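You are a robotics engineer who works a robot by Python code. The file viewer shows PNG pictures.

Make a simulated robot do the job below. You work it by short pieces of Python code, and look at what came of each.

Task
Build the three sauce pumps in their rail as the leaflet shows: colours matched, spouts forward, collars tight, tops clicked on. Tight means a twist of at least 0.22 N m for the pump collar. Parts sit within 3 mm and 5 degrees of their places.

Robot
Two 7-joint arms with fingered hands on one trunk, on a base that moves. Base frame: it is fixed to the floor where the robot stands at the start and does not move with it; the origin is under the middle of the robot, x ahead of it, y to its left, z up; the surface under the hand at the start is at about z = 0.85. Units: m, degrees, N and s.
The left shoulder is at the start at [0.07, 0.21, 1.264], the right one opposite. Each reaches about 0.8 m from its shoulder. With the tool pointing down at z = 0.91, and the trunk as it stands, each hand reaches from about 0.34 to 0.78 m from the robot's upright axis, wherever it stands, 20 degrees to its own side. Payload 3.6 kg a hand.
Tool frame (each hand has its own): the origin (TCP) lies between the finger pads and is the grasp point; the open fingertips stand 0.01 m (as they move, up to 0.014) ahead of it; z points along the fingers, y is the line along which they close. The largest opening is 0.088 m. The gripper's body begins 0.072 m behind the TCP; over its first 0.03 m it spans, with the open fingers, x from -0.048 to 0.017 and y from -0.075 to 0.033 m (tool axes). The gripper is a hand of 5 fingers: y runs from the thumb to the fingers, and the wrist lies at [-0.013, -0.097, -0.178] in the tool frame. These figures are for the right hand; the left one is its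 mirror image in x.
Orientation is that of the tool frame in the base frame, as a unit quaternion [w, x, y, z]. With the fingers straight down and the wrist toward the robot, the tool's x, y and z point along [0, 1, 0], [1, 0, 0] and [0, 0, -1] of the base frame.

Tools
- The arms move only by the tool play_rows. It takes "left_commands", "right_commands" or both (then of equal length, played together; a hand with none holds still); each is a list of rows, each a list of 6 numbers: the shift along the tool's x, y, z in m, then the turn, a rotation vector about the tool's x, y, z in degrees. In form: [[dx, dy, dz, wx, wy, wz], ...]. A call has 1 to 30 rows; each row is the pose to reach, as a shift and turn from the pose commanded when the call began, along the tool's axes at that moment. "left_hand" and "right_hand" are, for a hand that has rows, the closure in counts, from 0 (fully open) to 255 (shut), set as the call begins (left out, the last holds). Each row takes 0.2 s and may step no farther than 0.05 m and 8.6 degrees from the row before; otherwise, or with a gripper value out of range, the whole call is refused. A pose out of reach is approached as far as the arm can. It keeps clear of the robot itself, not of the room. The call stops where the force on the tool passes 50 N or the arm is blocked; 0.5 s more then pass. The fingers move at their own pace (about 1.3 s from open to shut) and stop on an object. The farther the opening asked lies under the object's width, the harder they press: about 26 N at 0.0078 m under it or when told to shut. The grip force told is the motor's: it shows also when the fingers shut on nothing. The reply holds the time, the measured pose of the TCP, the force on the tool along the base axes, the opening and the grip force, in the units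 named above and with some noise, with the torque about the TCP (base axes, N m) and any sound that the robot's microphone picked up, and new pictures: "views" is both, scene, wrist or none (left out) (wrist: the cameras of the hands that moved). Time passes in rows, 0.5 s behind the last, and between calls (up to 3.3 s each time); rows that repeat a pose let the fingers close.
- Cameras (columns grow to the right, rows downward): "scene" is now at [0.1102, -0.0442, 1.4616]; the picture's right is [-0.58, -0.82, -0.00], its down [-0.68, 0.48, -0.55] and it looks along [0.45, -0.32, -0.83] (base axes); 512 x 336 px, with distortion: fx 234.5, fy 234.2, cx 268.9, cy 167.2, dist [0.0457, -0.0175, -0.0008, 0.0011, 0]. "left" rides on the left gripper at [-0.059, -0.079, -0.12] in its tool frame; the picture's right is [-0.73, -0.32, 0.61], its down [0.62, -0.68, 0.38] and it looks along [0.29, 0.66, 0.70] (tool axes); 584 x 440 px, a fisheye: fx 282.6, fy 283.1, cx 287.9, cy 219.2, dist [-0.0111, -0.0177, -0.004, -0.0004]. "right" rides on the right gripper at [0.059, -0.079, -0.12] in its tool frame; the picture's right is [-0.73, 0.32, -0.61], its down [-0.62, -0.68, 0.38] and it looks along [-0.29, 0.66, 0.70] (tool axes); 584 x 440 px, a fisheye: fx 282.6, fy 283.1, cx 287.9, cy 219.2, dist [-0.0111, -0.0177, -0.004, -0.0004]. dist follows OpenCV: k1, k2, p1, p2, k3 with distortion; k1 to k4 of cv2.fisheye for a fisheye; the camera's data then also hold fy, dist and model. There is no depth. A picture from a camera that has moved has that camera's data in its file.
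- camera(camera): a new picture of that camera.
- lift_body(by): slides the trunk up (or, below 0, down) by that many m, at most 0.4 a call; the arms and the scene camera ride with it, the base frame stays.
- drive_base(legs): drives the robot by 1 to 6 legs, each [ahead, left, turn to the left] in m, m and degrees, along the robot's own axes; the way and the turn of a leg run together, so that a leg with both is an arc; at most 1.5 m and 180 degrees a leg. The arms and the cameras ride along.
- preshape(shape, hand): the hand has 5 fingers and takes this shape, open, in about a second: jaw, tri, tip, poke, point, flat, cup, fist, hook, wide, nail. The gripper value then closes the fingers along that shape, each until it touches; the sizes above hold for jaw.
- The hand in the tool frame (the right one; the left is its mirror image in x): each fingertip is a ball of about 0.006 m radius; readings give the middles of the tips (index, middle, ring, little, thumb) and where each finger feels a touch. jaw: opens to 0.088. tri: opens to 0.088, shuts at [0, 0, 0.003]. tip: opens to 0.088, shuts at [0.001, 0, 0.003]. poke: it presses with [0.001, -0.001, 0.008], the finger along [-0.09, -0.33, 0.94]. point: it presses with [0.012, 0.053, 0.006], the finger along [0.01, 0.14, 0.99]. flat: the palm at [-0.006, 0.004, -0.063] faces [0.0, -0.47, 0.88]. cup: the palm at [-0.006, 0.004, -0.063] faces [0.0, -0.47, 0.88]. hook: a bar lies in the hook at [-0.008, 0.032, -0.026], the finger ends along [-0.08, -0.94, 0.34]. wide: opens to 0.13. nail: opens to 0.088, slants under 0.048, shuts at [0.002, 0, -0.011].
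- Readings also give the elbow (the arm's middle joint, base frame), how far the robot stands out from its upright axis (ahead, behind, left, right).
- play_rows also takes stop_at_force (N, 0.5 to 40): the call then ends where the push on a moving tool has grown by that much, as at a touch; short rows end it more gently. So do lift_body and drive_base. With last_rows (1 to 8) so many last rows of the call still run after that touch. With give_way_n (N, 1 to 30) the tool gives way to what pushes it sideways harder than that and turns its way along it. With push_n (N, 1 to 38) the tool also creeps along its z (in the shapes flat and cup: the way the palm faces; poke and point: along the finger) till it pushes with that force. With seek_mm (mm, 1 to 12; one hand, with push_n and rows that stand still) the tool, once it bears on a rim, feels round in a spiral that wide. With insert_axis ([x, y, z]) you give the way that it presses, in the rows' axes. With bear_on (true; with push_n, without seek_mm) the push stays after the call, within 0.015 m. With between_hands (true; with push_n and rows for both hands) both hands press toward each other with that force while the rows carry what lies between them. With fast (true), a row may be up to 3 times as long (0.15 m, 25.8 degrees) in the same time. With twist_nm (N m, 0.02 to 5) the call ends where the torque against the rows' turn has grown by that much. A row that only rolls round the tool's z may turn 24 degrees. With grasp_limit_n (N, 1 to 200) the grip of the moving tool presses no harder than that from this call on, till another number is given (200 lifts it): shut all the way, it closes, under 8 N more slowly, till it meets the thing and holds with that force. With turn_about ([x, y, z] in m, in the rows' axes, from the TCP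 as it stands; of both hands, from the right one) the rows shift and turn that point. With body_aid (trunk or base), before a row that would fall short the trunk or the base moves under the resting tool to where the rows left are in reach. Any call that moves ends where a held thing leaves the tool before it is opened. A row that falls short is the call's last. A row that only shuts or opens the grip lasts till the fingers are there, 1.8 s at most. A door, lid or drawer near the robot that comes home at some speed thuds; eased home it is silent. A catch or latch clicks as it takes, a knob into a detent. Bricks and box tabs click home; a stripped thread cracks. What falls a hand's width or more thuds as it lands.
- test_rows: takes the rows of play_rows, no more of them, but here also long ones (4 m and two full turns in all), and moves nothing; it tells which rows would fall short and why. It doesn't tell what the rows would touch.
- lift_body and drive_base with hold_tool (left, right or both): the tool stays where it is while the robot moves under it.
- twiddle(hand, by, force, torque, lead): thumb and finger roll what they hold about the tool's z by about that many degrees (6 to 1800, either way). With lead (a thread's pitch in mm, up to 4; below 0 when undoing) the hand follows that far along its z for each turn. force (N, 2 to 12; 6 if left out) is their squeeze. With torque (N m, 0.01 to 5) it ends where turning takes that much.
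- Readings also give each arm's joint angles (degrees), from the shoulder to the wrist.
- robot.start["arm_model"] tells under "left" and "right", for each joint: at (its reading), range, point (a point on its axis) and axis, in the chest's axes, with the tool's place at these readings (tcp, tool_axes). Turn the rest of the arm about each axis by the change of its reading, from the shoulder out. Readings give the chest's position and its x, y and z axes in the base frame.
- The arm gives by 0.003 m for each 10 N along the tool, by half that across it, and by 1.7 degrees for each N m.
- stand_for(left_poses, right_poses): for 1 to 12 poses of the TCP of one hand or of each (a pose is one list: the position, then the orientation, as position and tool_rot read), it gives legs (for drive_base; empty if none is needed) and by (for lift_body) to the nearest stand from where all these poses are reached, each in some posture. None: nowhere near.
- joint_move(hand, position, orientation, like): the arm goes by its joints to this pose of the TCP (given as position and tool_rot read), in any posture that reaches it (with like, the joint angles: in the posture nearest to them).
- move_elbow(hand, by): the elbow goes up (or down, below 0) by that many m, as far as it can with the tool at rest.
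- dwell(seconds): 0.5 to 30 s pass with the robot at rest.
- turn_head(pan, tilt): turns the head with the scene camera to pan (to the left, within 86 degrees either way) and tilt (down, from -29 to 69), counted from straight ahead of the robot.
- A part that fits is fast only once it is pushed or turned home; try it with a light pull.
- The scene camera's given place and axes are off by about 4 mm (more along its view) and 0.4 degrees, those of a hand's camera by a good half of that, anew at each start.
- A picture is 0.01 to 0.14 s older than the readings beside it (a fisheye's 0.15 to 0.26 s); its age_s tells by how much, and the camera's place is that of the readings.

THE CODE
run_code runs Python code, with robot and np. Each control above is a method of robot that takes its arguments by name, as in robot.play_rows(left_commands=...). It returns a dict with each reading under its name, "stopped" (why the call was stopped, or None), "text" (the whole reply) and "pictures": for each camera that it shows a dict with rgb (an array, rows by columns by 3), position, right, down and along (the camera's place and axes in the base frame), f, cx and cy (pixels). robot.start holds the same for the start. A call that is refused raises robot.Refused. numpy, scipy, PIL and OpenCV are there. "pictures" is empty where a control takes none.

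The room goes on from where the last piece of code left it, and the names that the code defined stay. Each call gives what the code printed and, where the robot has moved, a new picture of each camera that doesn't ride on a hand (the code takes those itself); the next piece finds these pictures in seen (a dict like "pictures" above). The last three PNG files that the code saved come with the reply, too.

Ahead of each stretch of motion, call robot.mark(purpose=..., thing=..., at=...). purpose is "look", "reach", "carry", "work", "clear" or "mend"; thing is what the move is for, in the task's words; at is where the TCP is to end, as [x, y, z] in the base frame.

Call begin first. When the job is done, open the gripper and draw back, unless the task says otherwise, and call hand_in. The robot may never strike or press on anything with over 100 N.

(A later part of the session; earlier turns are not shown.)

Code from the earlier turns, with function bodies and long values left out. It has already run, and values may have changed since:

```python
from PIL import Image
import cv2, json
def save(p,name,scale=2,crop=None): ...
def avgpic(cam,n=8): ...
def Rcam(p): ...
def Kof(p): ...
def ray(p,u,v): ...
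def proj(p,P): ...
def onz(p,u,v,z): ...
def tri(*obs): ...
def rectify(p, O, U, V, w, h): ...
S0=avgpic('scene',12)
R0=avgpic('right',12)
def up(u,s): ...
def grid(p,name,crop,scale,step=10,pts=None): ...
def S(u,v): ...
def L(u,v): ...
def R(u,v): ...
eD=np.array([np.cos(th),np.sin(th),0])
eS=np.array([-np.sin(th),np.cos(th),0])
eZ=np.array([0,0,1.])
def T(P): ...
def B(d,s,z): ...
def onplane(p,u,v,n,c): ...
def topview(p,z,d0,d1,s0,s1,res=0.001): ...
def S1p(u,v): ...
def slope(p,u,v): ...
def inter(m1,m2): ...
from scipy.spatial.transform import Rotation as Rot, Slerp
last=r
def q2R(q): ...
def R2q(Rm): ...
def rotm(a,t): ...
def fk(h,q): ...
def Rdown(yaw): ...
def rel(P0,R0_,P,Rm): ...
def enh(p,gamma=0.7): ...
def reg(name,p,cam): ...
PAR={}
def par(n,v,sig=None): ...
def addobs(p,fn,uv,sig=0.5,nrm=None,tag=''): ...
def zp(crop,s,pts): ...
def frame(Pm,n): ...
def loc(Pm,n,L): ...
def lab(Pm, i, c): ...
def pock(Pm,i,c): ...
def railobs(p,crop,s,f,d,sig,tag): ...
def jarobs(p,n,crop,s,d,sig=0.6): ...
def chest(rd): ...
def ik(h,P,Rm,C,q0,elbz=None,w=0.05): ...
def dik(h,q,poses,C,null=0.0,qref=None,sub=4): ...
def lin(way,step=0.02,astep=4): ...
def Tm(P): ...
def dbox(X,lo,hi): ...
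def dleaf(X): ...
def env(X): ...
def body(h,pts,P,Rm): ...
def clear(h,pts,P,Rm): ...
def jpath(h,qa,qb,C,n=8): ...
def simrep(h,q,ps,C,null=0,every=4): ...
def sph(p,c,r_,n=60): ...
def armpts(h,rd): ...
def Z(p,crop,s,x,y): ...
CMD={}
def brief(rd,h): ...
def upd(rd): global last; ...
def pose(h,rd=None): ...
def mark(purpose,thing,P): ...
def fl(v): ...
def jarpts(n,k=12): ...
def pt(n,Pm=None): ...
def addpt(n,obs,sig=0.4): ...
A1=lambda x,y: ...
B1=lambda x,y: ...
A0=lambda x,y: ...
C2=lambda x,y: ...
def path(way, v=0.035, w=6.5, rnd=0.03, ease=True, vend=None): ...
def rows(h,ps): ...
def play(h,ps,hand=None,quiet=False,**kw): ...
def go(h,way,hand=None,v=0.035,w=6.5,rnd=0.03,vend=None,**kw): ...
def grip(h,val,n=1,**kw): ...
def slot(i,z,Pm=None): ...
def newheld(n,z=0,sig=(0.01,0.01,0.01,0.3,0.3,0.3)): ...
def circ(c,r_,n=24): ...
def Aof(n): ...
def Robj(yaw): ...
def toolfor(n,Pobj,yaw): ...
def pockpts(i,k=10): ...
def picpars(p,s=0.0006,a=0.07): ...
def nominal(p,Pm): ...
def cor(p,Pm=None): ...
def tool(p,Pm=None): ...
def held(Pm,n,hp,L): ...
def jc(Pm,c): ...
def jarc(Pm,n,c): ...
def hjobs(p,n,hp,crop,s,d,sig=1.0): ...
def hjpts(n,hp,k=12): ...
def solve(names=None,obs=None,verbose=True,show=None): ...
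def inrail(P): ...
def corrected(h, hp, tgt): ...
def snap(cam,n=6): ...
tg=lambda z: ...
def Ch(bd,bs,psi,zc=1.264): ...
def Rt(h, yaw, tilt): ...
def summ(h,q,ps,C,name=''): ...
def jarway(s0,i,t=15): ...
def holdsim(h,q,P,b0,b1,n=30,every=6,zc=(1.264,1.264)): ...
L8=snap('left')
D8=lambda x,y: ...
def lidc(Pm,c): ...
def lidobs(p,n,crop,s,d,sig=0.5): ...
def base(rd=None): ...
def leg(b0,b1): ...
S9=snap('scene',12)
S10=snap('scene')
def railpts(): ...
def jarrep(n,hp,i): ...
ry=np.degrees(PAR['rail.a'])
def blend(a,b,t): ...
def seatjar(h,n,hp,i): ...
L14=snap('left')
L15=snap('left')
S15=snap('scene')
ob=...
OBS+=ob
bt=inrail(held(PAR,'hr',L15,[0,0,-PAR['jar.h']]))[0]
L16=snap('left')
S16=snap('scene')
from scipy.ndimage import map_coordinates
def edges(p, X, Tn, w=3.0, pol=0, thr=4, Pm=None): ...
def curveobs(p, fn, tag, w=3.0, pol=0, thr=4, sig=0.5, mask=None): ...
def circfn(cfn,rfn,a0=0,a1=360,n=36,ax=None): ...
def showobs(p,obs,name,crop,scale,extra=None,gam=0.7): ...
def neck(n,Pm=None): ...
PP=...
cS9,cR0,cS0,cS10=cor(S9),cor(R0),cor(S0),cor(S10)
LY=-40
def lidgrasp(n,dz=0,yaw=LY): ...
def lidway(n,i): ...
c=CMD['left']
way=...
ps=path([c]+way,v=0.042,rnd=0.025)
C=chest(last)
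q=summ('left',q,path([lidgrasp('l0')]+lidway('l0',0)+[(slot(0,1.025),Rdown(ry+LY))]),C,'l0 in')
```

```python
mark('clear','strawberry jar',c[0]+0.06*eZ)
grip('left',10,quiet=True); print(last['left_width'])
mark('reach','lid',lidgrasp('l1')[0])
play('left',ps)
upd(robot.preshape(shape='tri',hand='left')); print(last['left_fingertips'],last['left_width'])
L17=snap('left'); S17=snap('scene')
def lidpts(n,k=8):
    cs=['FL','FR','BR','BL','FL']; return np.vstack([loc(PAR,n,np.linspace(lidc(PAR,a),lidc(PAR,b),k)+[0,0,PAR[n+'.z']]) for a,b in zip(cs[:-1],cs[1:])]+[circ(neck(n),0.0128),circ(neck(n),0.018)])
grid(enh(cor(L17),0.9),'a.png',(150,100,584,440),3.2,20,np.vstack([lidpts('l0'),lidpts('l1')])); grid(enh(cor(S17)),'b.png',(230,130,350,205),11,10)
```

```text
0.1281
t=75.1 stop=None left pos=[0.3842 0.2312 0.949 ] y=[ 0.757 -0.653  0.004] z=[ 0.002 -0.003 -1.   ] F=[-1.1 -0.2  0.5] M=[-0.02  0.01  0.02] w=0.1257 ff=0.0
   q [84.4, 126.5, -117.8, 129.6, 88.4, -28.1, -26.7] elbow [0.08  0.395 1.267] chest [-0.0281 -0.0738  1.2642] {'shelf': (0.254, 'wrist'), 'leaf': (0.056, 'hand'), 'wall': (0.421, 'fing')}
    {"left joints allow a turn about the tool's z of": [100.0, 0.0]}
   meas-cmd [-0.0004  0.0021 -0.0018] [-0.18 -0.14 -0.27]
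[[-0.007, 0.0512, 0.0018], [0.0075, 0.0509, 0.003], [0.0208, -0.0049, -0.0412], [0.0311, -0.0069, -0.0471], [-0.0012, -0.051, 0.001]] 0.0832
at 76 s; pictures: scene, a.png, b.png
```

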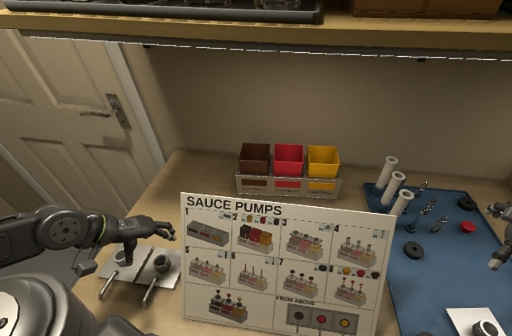

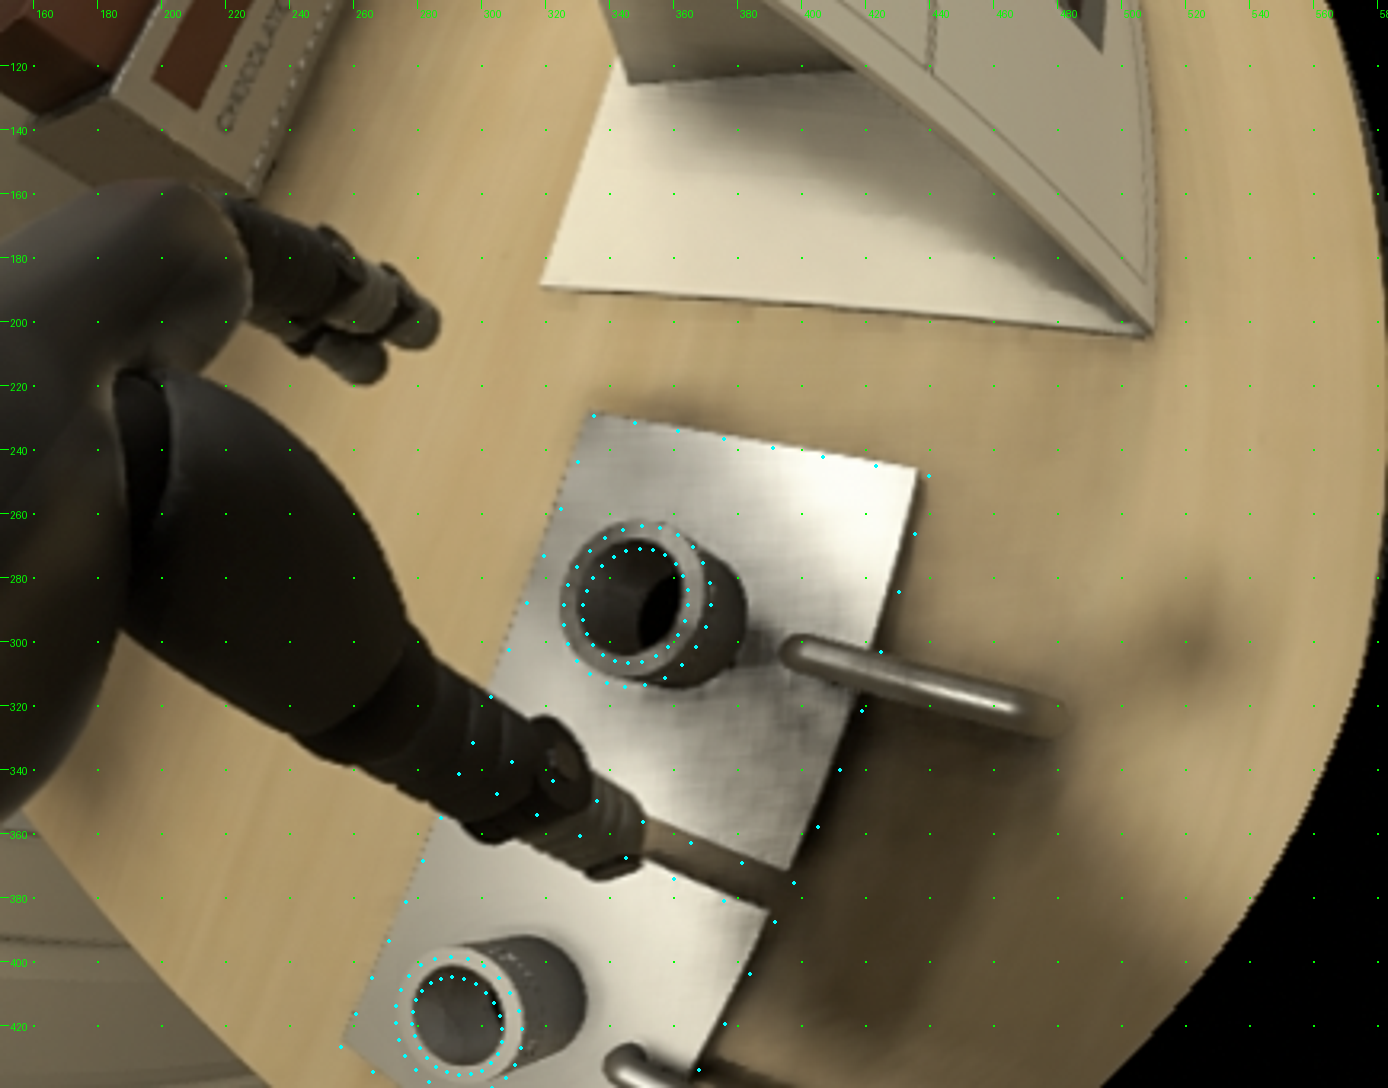

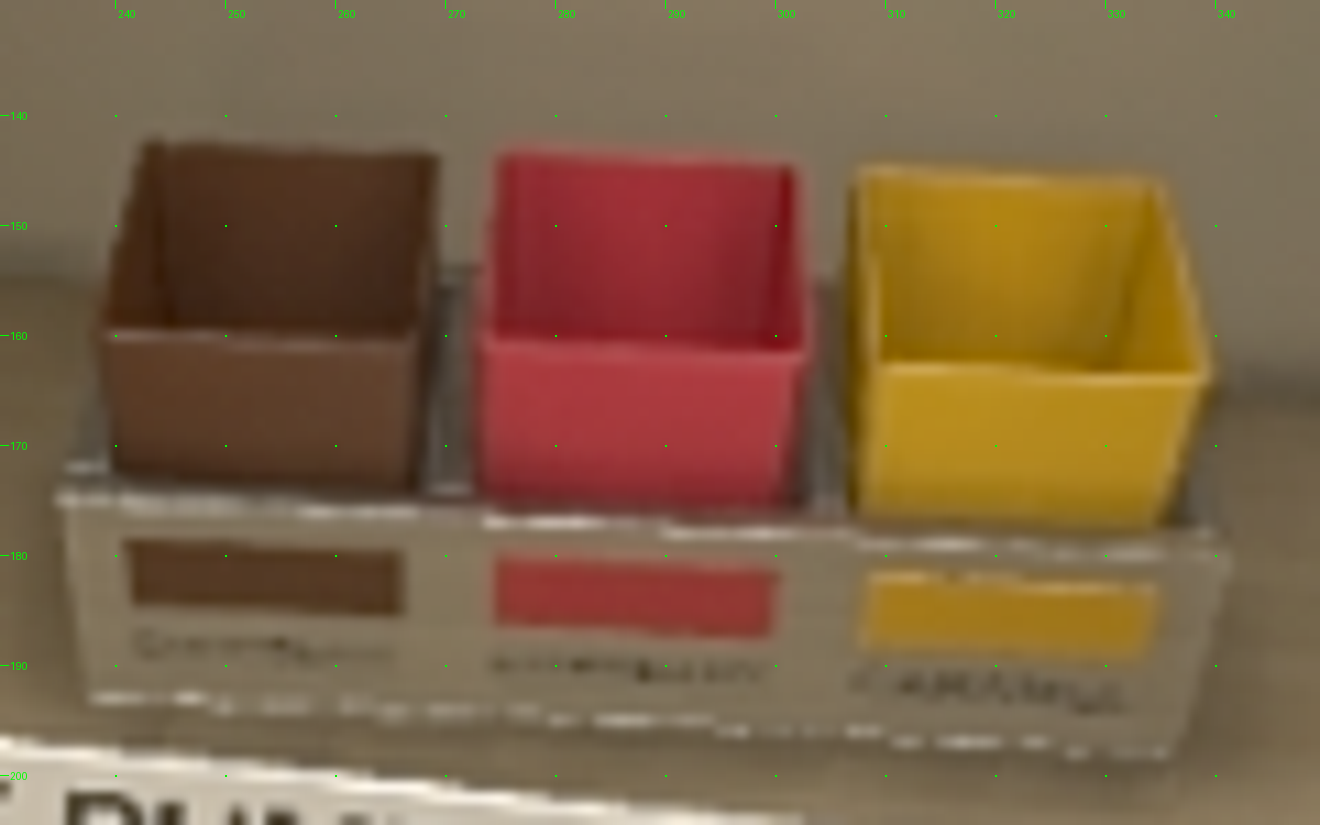

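```python
lidobs(L17,'l1',(150,100),3.2,dict(BR=(590,408),FR=(920,467),FL=(790,870)),0.6); lidobs(L17,'l0',(150,100),3.2,dict(FR=(770,911),BL=(339,1045)),0.6)
par('lid.ri',0.0128); par('lid.ro',0.018)
def boreobs(p,n,w=4,**k): return curveobs(p,circfn(lambda Pm:neck(n,Pm),lambda Pm:Pm['lid.ri']),n+'bore',w=w,pol=BOREPOL,**k)
X,Tn=circfn(lambda Pm:neck('l1',Pm),lambda Pm:0.0128)(PAR); ok,uv,nn=edges(L17,X,Tn); cc=proj(cor(L17),neck('l1'))
BOREPOL=1 if ((uv-cc)*nn).sum()>0 else -1; print('outward normal sign',BOREPOL)
new=[boreobs(L17,'l1'),boreobs(L17,'l0',5),boreobs(L14,'l1',5),boreobs(L8,'l1'),boreobs(R0,'l2')]
solve(obs=OBS+new,verbose=False)
new=[boreobs(L17,'l1',2),boreobs(L17,'l0',2),boreobs(L14,'l1',2),boreobs(L8,'l1',2),boreobs(R0,'l2',2)]; OBS+=new
solve(show=['left','lid','l0','l1','l2','stB'])
showobs(L17,new,'a.png',(250,220,440,440),6,lidpts('l1'),0.9)
g=corrected('left',dict(L17,cmd=CMD['left']),lidgrasp('l1')); print(T(g[0]),T(lidgrasp('l1')[0]))
```

```text
outward normal sign -1
R_6:lab=0.73 R0:l2=1.08 R_1:l2=1.12
left.tx=-0.0005(0.8); left.ty=0.0028(0.9); left.tz=0.0038(1.0); left.rx=-0.0030(1.6); left.ry=-0.0015(1.6); left.rz=-0.0025(1.2); lid.w=0.0487(0.2); lid.n=0.0299(0.5); l0.d=0.3858(1.0); l0.s=0.3351(0.9); l0.a=-0.0043(5.1); l0.z=0.8609(1.6); l1.d=0.3851(0.8); l1.s=0.2279(0.7); l1.a=-0.0078(3.8); l1.z=0.8609(1.4); l2.d=0.3443(0.8); l2.s=-0.5189(0.8); l2.a=0.1712(4.4); l2.z=0.8639(1.6); stB.x=-0.0005(0.6); stB.y=-0.0007(1.0); stB.a=0.0019(1.6); lid.ri=0.0131(0.1)
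[0.3848 0.2274 0.8832] [0.3851 0.2279 0.8819]
at 76 s; pictures: a.png
```

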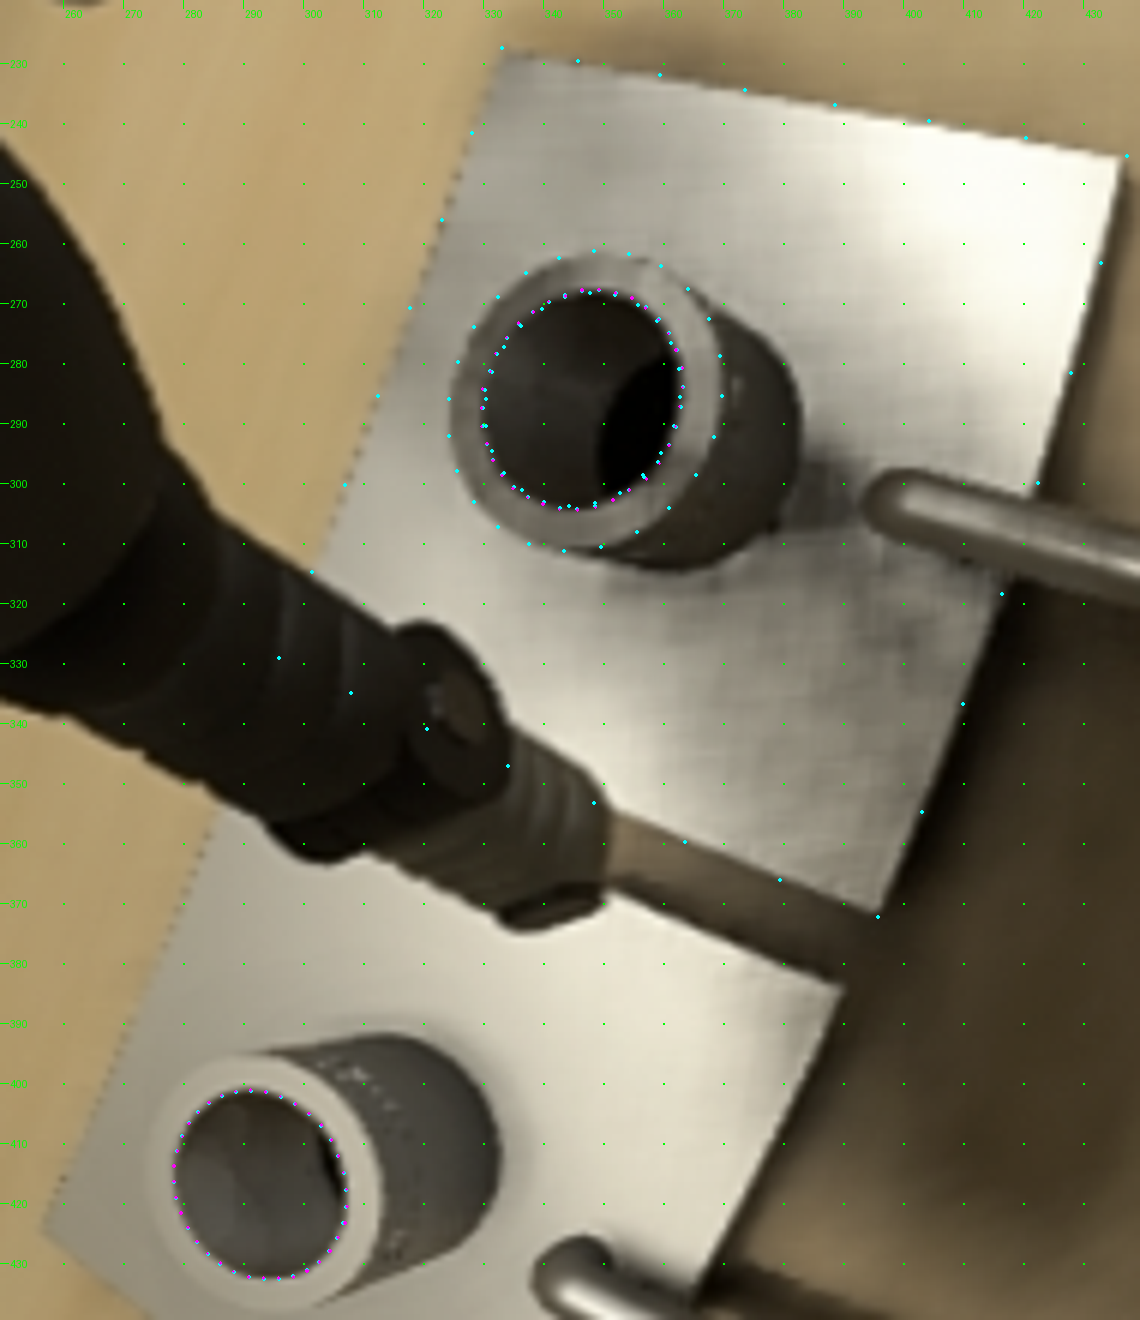

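```python
def cnt(wd): return int(round(255*(1-wd/0.088)))
g=(g[0]-0.001*eZ,g[1])
go('left',[g],hand=cnt(0.058),v=0.022,quiet=True); print(last['left_fingertips'],last['left_width'],last.get('left_touch'))
grip('left',255,n=2,grasp_limit_n=15); print(last['left_fingertips'])
L18=snap('left'); grid(enh(cor(L18),0.8),'a.png',(180,120,520,420),4,20,lidpts('l1'))
```

```text
[[-0.0081, 0.0351, 0.0027], [0.0071, 0.0348, 0.0033], [0.0215, -0.0061, -0.0473], [0.0312, -0.0066, -0.052], [-0.0001, -0.0368, 0.0029]] 0.0574 None
t=80.6 stop=None left pos=[0.3871 0.228  0.8802] y=[ 0.757 -0.653  0.003] z=[ 0.001 -0.004 -1.   ] F=[-0.1  0.4 -0.4] M=[-0.03 -0.01 -0.01] w=0.0267 ff=14.1
   q [87.5, 117.9, -132.9, 121.7, 81.0, -15.9, -23.3] elbow [0.119 0.401 1.246] chest [-0.0284 -0.0741  1.2625] {'shelf': (0.307, 'wrist'), 'leaf': (0.071, 'hand'), 'wall': (0.418, 'fing')}
    {'left_mean force': [0.02, -0.09, -0.14], 'left_touch': [[-0.0076, 0.0161, 0.0036], [0.0046, 0.0153, 0.0042], None, None, [0.0002, -0.0182, 0.0023]], 'right_mean force': [0.04, -0.18, 0.05], "left joints allow a turn about the tool's z of": [0.0, 0.0]}
   meas-cmd [ 0.0023  0.0006 -0.002 ] [-0.27 -0.05 -0.41]
[[-0.0071, 0.0197, 0.002], [0.0067, 0.0176, 0.0028], [0.0214, -0.0035, -0.0553], [0.0307, -0.0054, -0.0593], [0.0005, -0.0215, 0.0015]]
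at 81 s; pictures: scene, a.png
```

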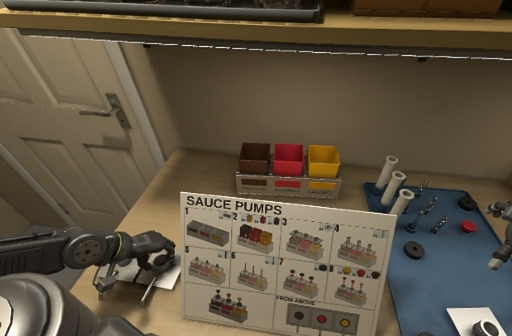

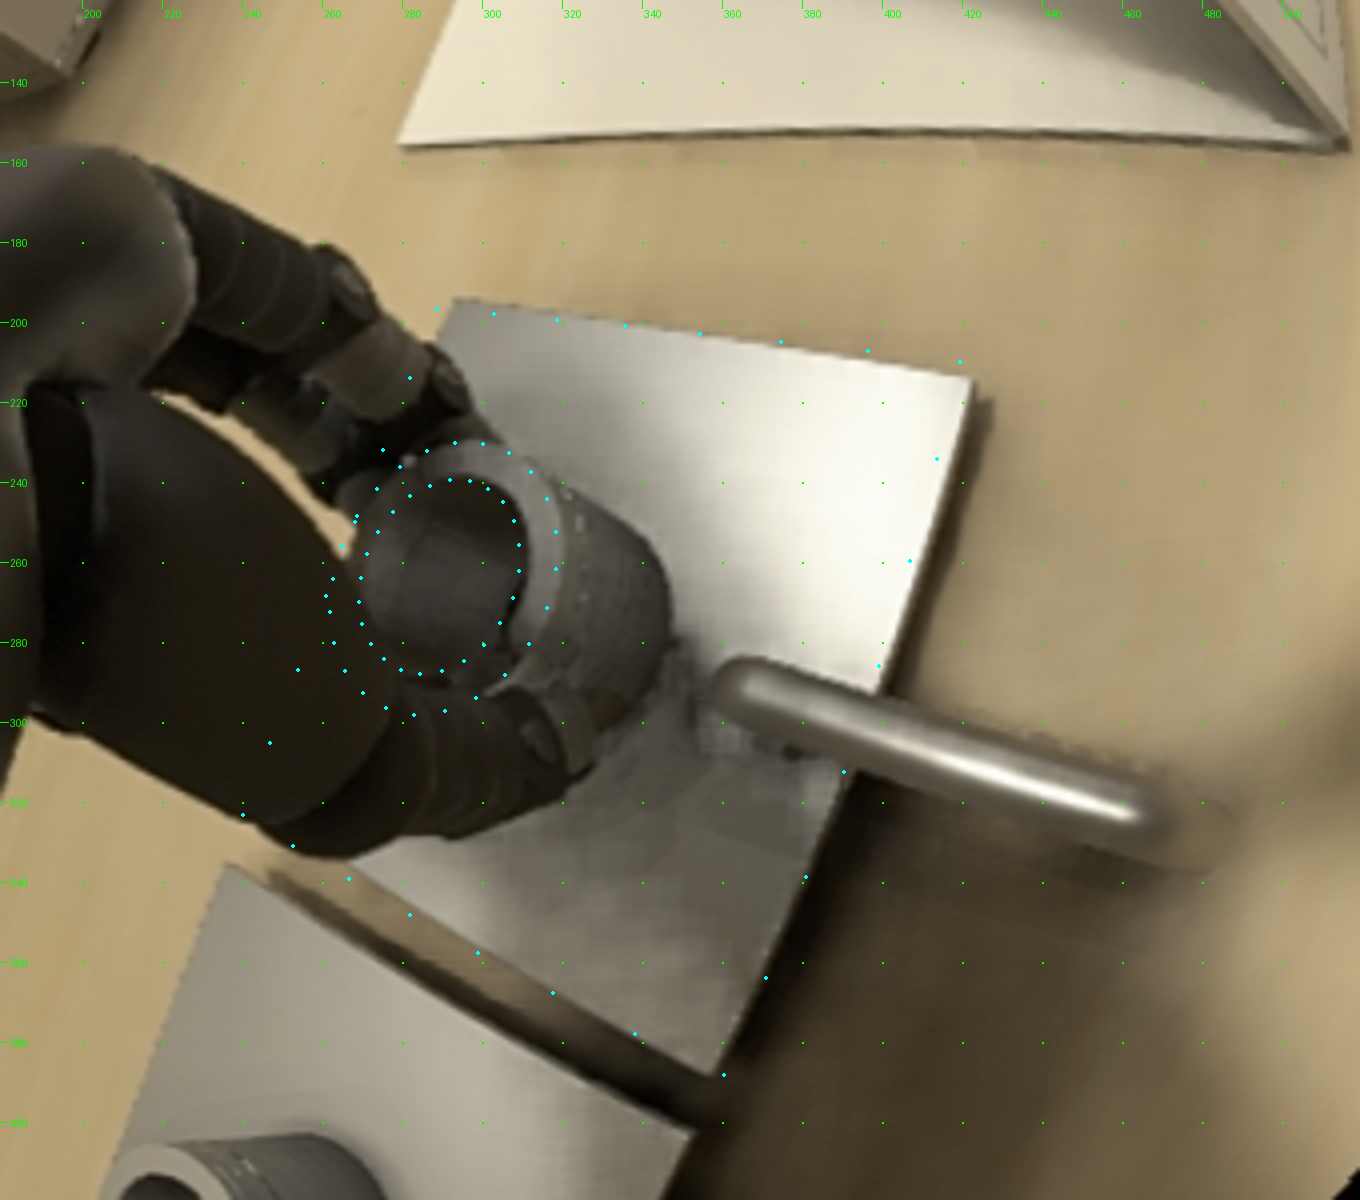

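```python
c=CMD['left']
way=[(c[0]+0.06*eZ,c[1]),(B(0.55,0.235,1.03),Rdown(LY)),(B(0.66,0.17,1.07),Rdown(ry+LY)),(slot(1,1.065)+0.03*eS,Rdown(ry+LY)),(slot(1,1.046),Rdown(ry+LY))]
mark('carry','lid',slot(1,1.025))
go('left',way,v=0.04,rnd=0.025)
L19=snap('left'); S19=snap('scene'); R19=snap('right')
for i in range(3):
    P=T(slot(i,0)); n='j%d'%i; par(n+'.d',P[0],0.003); par(n+'.s',P[1],0.003); par(n+'.a',PAR['rail.a'],0.02); par(n+'.z0',0.863,0.003)
def rimpts(n,k=8):
    cs=['tFL','tFR','tBR','tBL','tFL']; return np.vstack([loc(PAR,n,np.linspace(jarc(PAR,n,a),jarc(PAR,n,b),k)) for a,b in zip(cs[:-1],cs[1:])])
PP=np.vstack([rimpts('j%d'%i) for i in range(3)])
grid(enh(cor(L19),0.7),'a.png',(130,40,520,440),3.3,20,PP); grid(enh(cor(S19)),'b.png',(230,110,350,205),11,10,PP)
```

```text
t=85.4 stop=None left pos=[ 0.7345 -0.0686  1.0455] y=[ 0.809 -0.588  0.001] z=[ 0.002  0.001 -1.   ] F=[ 0.4 -0.4 -1.8] M=[0.01 0.   0.  ] w=0.0257 ff=14.6
   q [91.6, 42.5, -101.1, 67.7, 87.0, -44.6, 12.8] elbow [0.436 0.184 1.268] chest [-0.0264 -0.0763  1.2674] {'shelf': (0.057, 'fore'), 'leaf': (0.096, 'fore'), 'wall': (0.069, 'fing')}
    {'left_touch': [[-0.0072, 0.0171, 0.0022], [0.0048, 0.015, 0.0053], None, None, [-0.0011, -0.0188, 0.0022]], "left joints allow a turn about the tool's z of": [40.0, -100.0]}
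   meas-cmd [ 0.0017 -0.0004 -0.0005] [ 0.07 -0.09 -0.18]
at 85 s; pictures: scene, a.png, b.png
```

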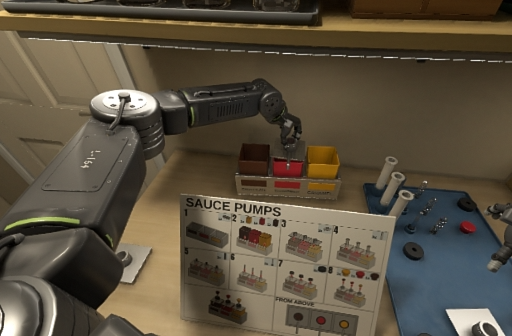

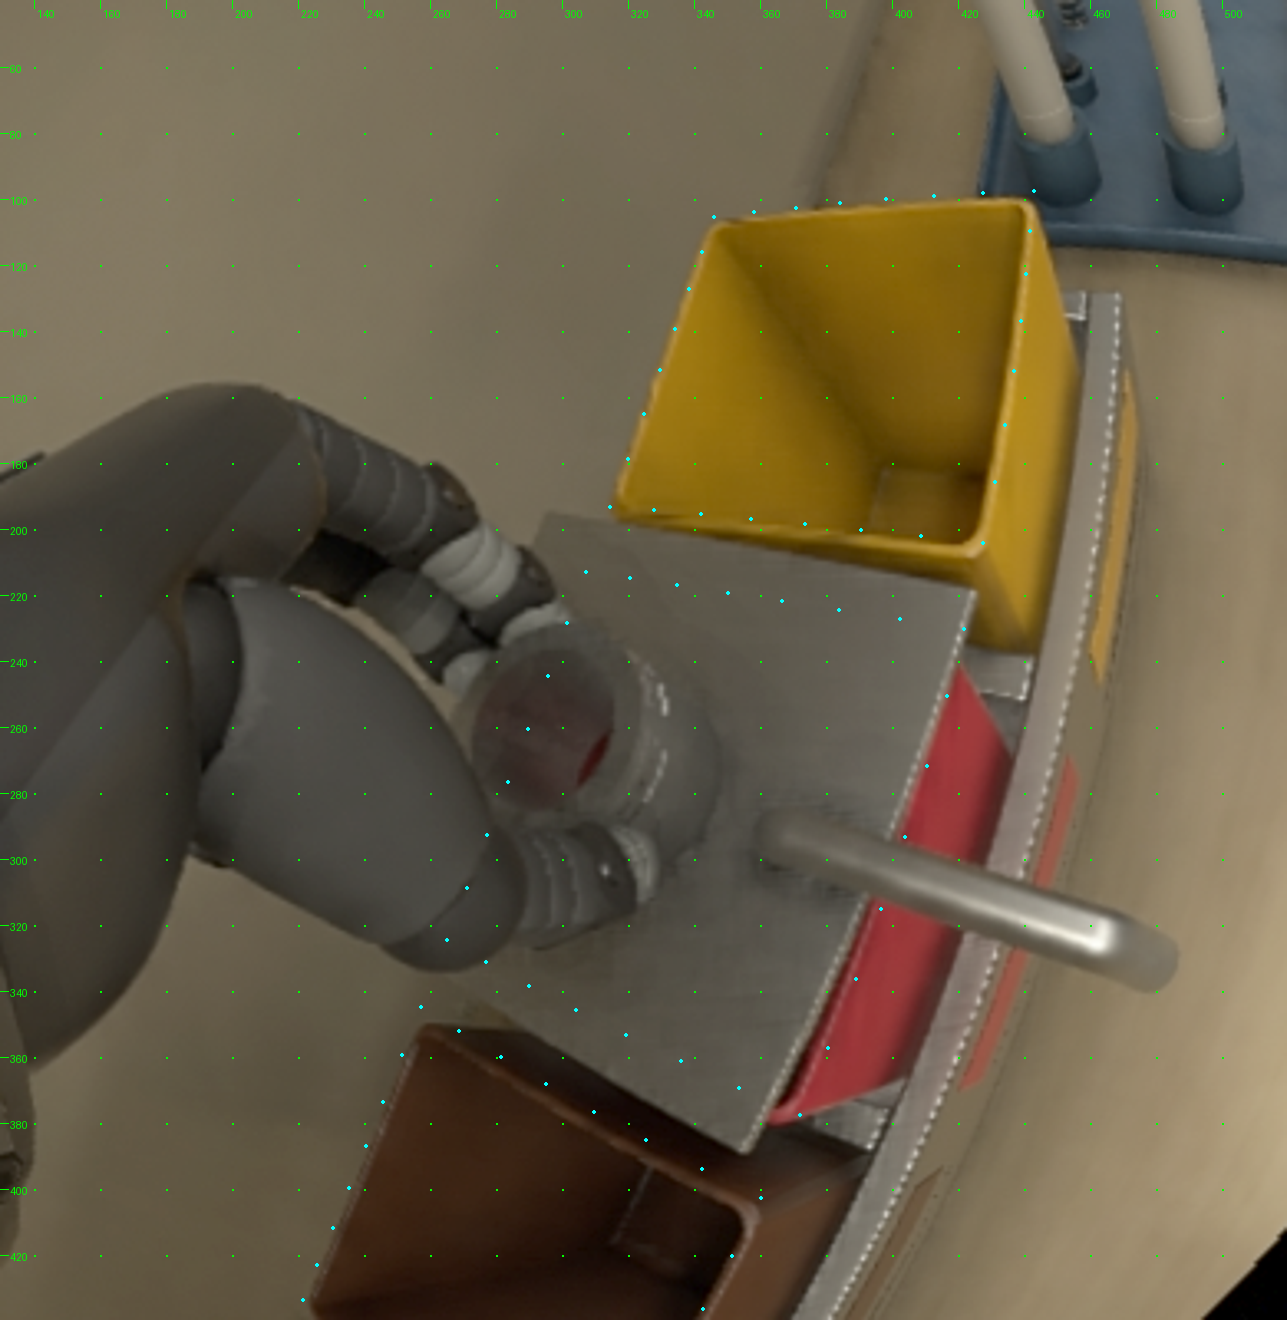

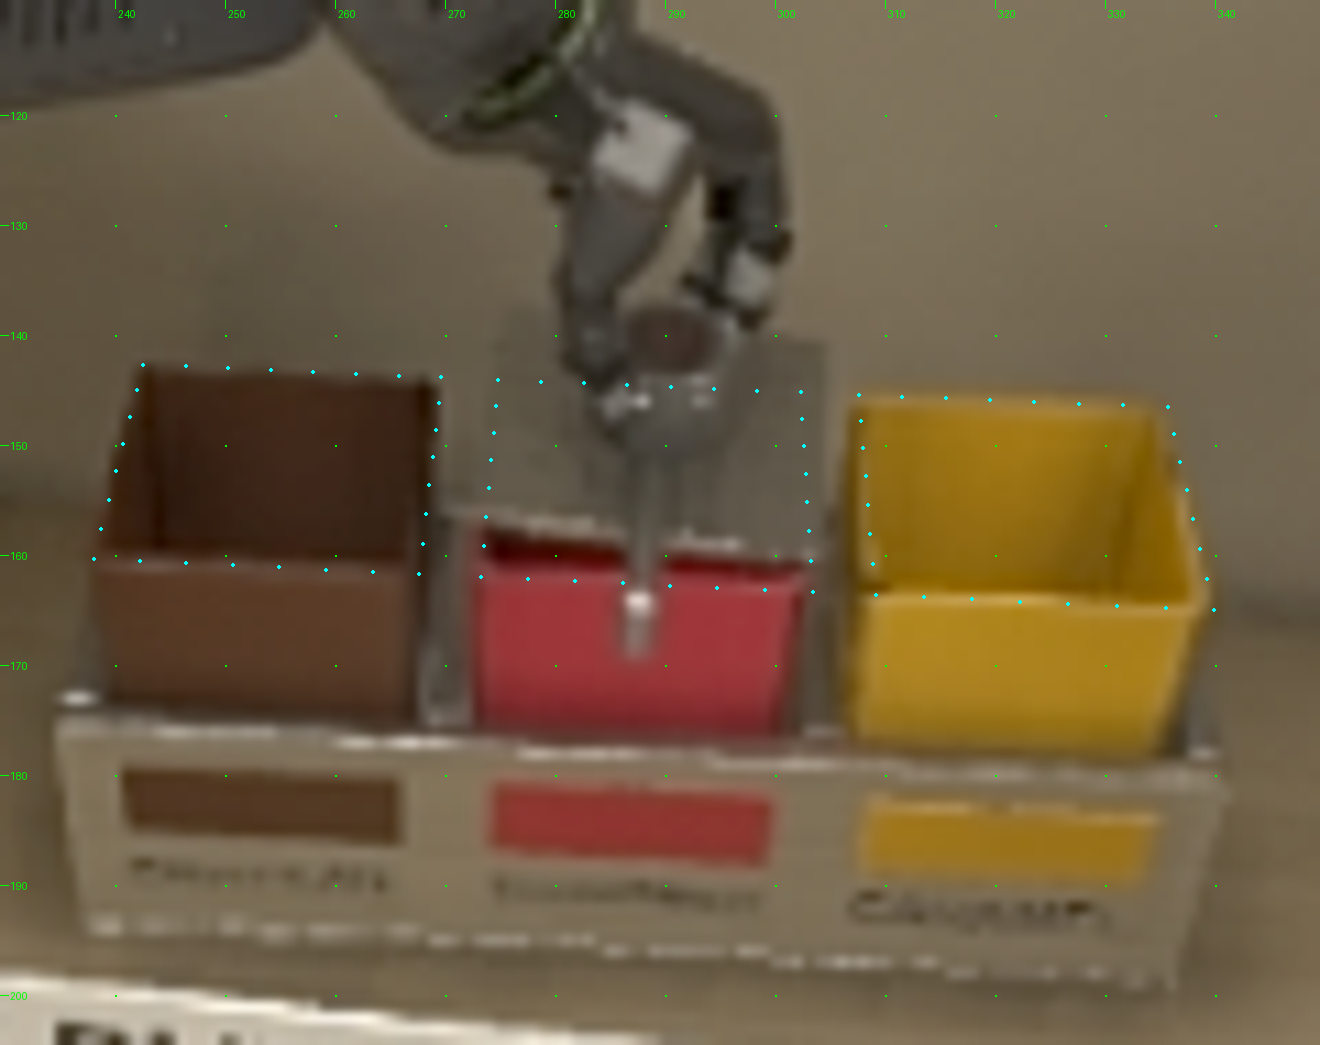

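```python
def newheldlid(n,yaw):
    ns=newheld(n,0.02)
    w=Rot.from_matrix(Rdown(yaw).T@Rdown(0)).as_rotvec(); par(n+'.wz',w[2],0.2); par(n+'.wx',0,0.15); par(n+'.wy',0,0.15); return ns
def hlobs(p,n,hp,crop,s,d,sig=0.7):
    keys=list(d); return (p,lambda Pm: held(Pm,n,hp,[lidc(Pm,k) for k in keys]),np.array(zp(crop,s,[d[k] for k in keys])),None,sig,n)
def hcirc(n,hp,zfn,rfn,a0=0,a1=360,k=36):
    t=np.radians(np.linspace(a0,a1,k,endpoint=(a1-a0)<360))
    def f(Pm):
        r_=rfn(Pm); z=zfn(Pm); L_=np.stack([r_*np.cos(t),r_*np.sin(t),0*t+z],1); X=held(Pm,n,hp,L_); X2=held(Pm,n,hp,L_+np.stack([-np.sin(t),np.cos(t),0*t],1)); return X,X2-X
    return f
newheldlid('hl1',LY)
OBS+=[hlobs(L19,'hl1',L19,(130,40),3.3,dict(BR=(546,511),FR=(977,592),FL=(746,1155))),hlobs(L19,'hl1',L19,(130,40),3.3,dict(N=(545,729)),1.0),
      hlobs(S19,'hl1',L19,(230,110),11,dict(FL=(440,510),FR=(824,558),BR=(826,342),N=(667,340)),0.5)]
jarobs(L19,'j2',(130,40),3.3,dict(tBR=(708,224),tFR=(1036,195),tFL=(984,561),tBL=(611,519)),0.7)
jarobs(L19,'j0',(130,40),3.3,dict(tBR=(420,1017),tFR=(768,1214),tBL=(303,1305)),0.7); jarobs(L19,'j1',(130,40),3.3,dict(tFL=(787,1129)),1.0)
railobs(L19,(130,40),3.3,pock,{'2FR':(1086,319),'2FL':(1032,654),'1FR':(1025,699),'1FL':(890,1108),'0FR':(873,1150)},0.8,'pock')
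for n,d in dict(j0=dict(tBL=(142,140),tBR=(441,155),tFR=(423,346),tFL=(98,332)),j1=dict(tBL=(496,147),tBR=(799,164),tFR=(808,353),tFL=(479,338)),j2=dict(tBL=(855,163),tBR=(1166,178),tFR=(1211,379),tFL=(874,366))).items(): jarobs(S17,n,(230,130),11,d,0.4)
def labedge(i,k=7):
    def f(Pm):
        cs=['TL','TR','BR','BL','TL']; X=[];Tn=[]
        for a,b in zip(cs[:-1],cs[1:]):
            A_,B_=loc(Pm,'rail',[lab(Pm,i,a),lab(Pm,i,b)]); m=k if a[0]==b[0] else 3; t=np.linspace(0.15,0.85,m)[:,None] if m>3 else np.array([[0.35],[0.5],[0.65]])
            X.append(A_+(B_-A_)*t); Tn.append(np.tile((B_-A_)/np.linalg.norm(B_-A_),(len(t),1)))
        return np.vstack(X),np.vstack(Tn)
    return f
def labobs(p,ids=(0,1,2),w=2.0): return [curveobs(p,labedge(i),'lab%d'%i,w=w,thr=8,sig=0.3) for i in ids]
OBS+=labobs(S17)+labobs(S19)
addobs(None,lambda Pm:[Pm['j0.z0']-Pm['j1.z0'],Pm['j2.z0']-Pm['j1.z0']],[0],0.0002,tag='tie')
solve(show=['left','rail','jar','lid','j0','j1','j2','hl1','stB'])
def jtop(i,dz=0): n='j%d'%i; return B(PAR[n+'.d'],PAR[n+'.s'],PAR[n+'.z0']+PAR['jar.h']+dz)
for i in range(3): print(i,inrail(jtop(i))-[0,(1-i)*PAR['rail.p'],0],np.degrees(PAR['j%d.a'%i]-PAR['rail.a']))
def lidrep(n,hp,i):
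    c_=inrail(held(PAR,n,hp,[0,0,0]))[0]; f=inrail(held(PAR,n,hp,[1,0,0]))[0]-c_; u=inrail(held(PAR,n,hp,[0,0,1]))[0]-c_
    print('lid centre vs jar top',c_-inrail(jtop(i))[0],'yaw vs jar',np.degrees(np.arctan2(f[1],f[0])-PAR['j%d.a'%i]+PAR['rail.a']).round(2),'up',u)
lidrep('hl1',L19,1)
showobs(L19,OBS,'a.png',(200,150,480,440),4.5,np.vstack([rimpts('j1'),hcirc('hl1',L19,lambda P:P['lid.n'],lambda P:P['lid.ri'])(PAR)[0]]))
showobs(S19,OBS,'b.png',(230,110,350,205),11,rimpts('j1'))
```

```text
R_6:lab=0.72 R0:l2=1.08 R_1:l2=1.13 S_42:hl1=0.95
left.tx=-0.0006(0.7); left.ty=0.0029(0.7); left.tz=0.0041(0.9); left.rx=-0.0034(1.5); left.ry=-0.0011(1.5); left.rz=-0.0020(1.1); rail.d=0.7325(0.7); rail.s=-0.0682(0.6); rail.a=0.0718(1.4); rail.p=0.1099(0.1); rail.w=0.0492(0.2); rail.b=0.0477(0.2); rail.h=0.9472(1.0); rail.lw=0.0419(0.1); rail.l1=0.9341(1.0); rail.l0=0.9046(1.0); rail.lf=0.0602(0.4); jar.w=0.0462(0.1); jar.b=0.0463(0.2); jar.h=0.1390(0.6); jar.t=0.0025(0.3); lid.w=0.0487(0.2); lid.n=0.0298(0.4); stB.x=-0.0004(0.6); stB.y=-0.0007(0.9); stB.a=0.0017(1.4); lid.ri=0.0131(0.1); j0.d=0.7235(0.8); j0.s=0.0427(0.8); j0.a=0.0666(5.5); j0.z0=0.8639(1.1); j1.d=0.7344(0.9); j1.s=-0.0656(0.8); j1.a=0.0664(9.0); j1.z0=0.8639(1.1); j2.d=0.7403(0.8); j2.s=-0.1746(0.8); j2.a=0.0758(5.0); j2.z0=0.8639(1.1); hl1.x=-0.0015(0.7); hl1.y=-0.0010(0.8); hl1.z=0.0223(1.2); hl1.wx=-0.0167(8.8); hl1.wy=0.0762(14.0); hl1.wz=-0.6505(5.2)
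0 [[-0.001   0.0013  1.0029]] -0.29717915876833556
1 [[0.002  0.0024 1.0029]] -0.3100587174300895
2 [[0.0001 0.0032 1.0028]] 0.22467438708296633
lid centre vs jar top [-0.0027 -0.0035  0.0214] yaw vs jar -2.5 up [-0.0447 -0.0626  0.997 ]
at 85 s; pictures: a.png, b.png
```

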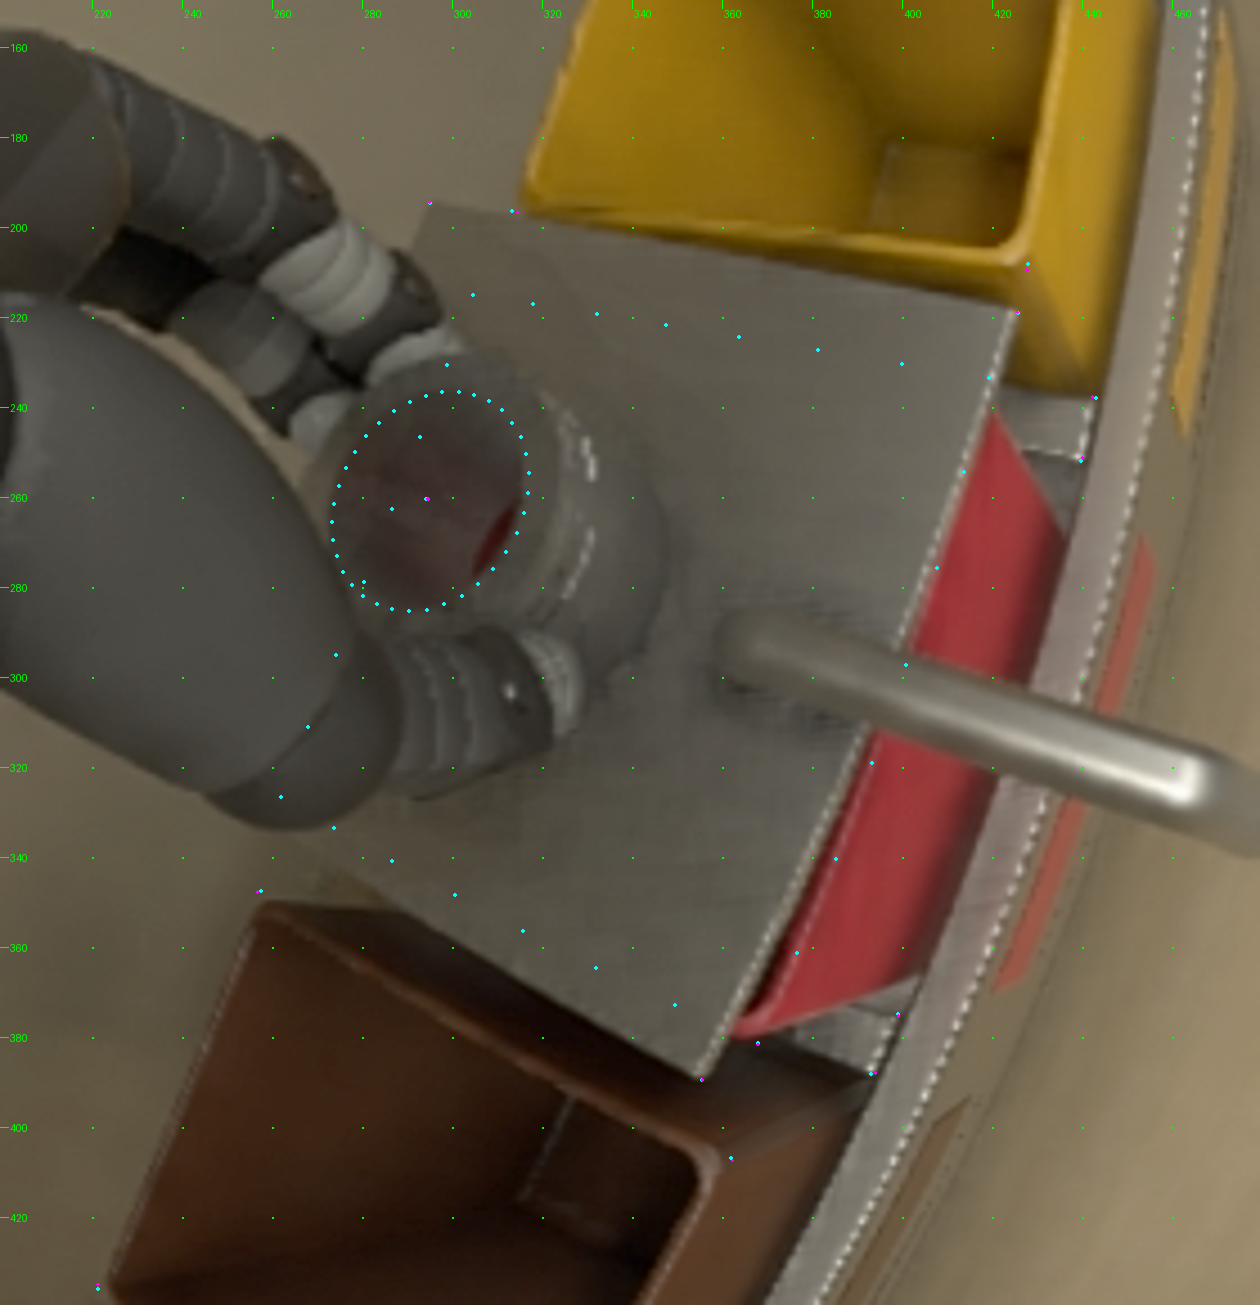

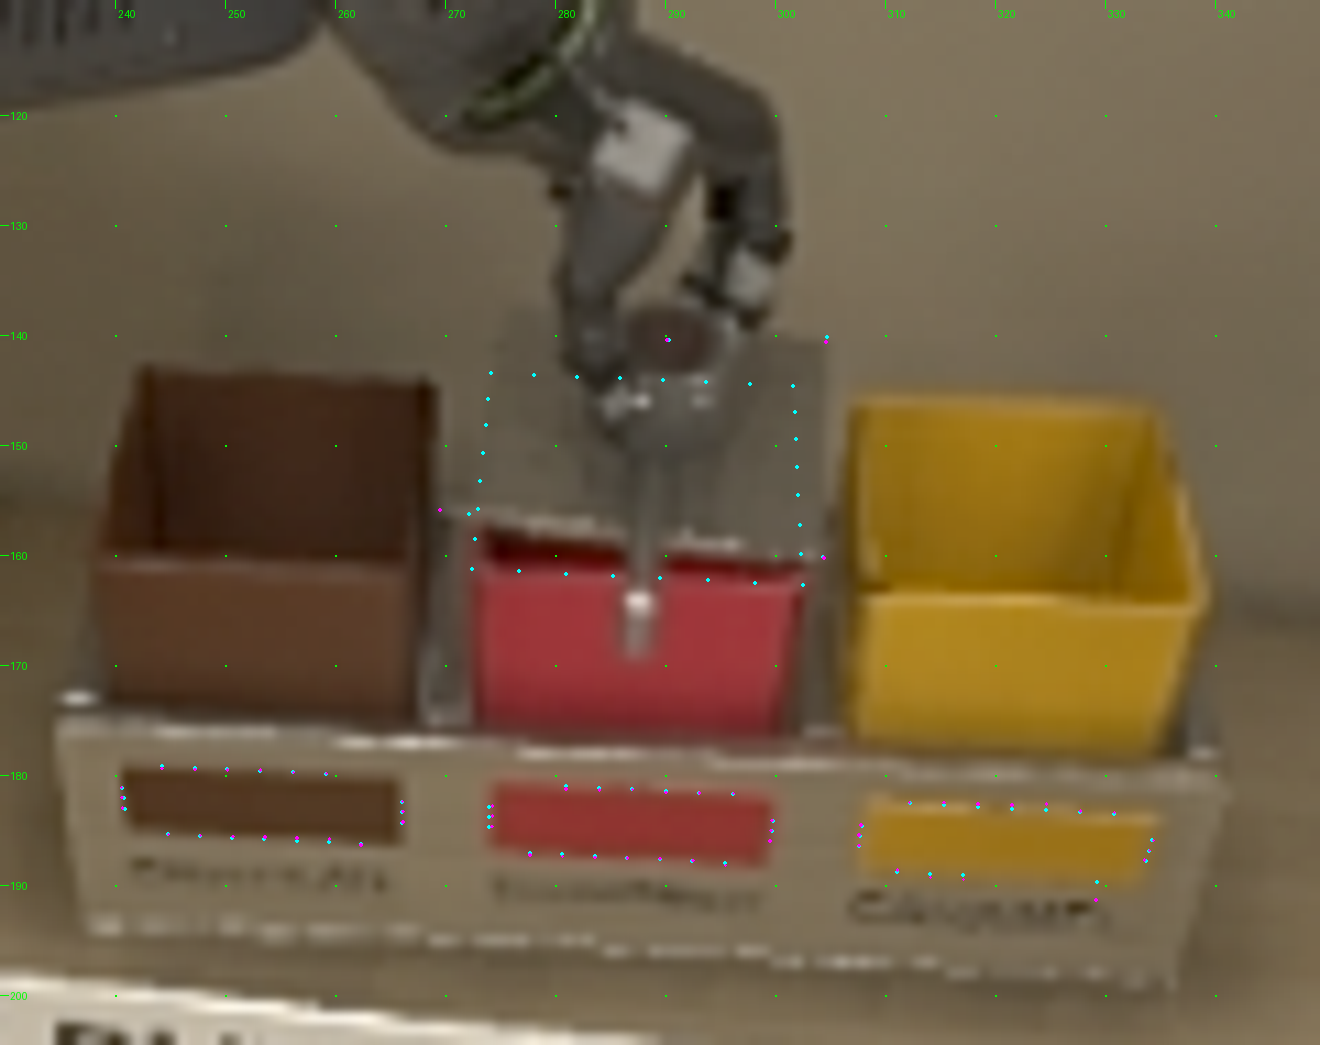

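```python
def seatlid(h,n,hp,i):
    tg=lambda dz: corrected(h,hp,toolfor(n,jtop(i,dz),np.degrees(PAR['j%d.a'%i])))
    play(h,[blend(CMD[h],tg(0.018),0.6),tg(0.016)]+[tg(z) for z in np.arange(0.012,-0.0041,-0.004)],stop_at_force=4)
mark('carry','lid',jtop(1,0.025))
seatlid('left','hl1',L19,1)
L20=snap('left'); S20=snap('scene'); lidrep('hl1',L20,1)
def hlpts(n,hp,k=8):
    cs=['FL','FR','BR','BL','FL']; return np.vstack([held(PAR,n,hp,np.linspace(lidc(PAR,a),lidc(PAR,b),k)) for a,b in zip(cs[:-1],cs[1:])]+[hcirc(n,hp,lambda P:P['lid.n'],lambda P:P['lid.ri'])(PAR)[0]])
grid(enh(cor(L20)),'a.png',(200,120,480,440),4.2,20,hlpts('hl1',L20)); grid(enh(cor(S20)),'b.png',(230,110,350,205),11,10,hlpts('hl1',L20,3))
```

```text
t=87.3 stop=stopped in row 7 (left hand): the force on the tool changed by as much as was asked; the commanded pose now lies on the row's line, as far along as the tool got left pos=[ 0.7346 -0.0638  1.031 ] y=[ 0.829 -0.559  0.007] z=[-0.036 -0.066 -0.997] F=[ 0.4 -0.9  1.2] M=[ 0.12  0.05 -0.01] w=0.0268 ff=15.0
   q [89.1, 42.8, -100.3, 65.1, 91.4, -42.2, 11.0] elbow [0.433 0.186 1.259] chest [-0.0274 -0.0761  1.2677] {'shelf': (0.069, 'fore'), 'leaf': (0.086, 'fore'), 'wall': (0.068, 'fing')}
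    {'left_touch': [[-0.0073, 0.0171, 0.0032], [0.0051, 0.015, 0.0057], None, None, [0.0003, -0.0173, 0.0018]], "left joints allow a turn about the tool's z of": [40.0, -90.0], 'stopped in row 7 (left hand)': "the force on the tool changed by as much as was asked; the commanded pose now lies on the row's line, as far along as the tool got"}
   meas-cmd [0. 0. 0.] [0. 0. 0.]
lid centre vs jar top [-0.0011  0.0017  0.0068] yaw vs jar -0.29 up [ 0.002  -0.0047  1.    ]
at 87 s; pictures: scene, a.png, b.png
```

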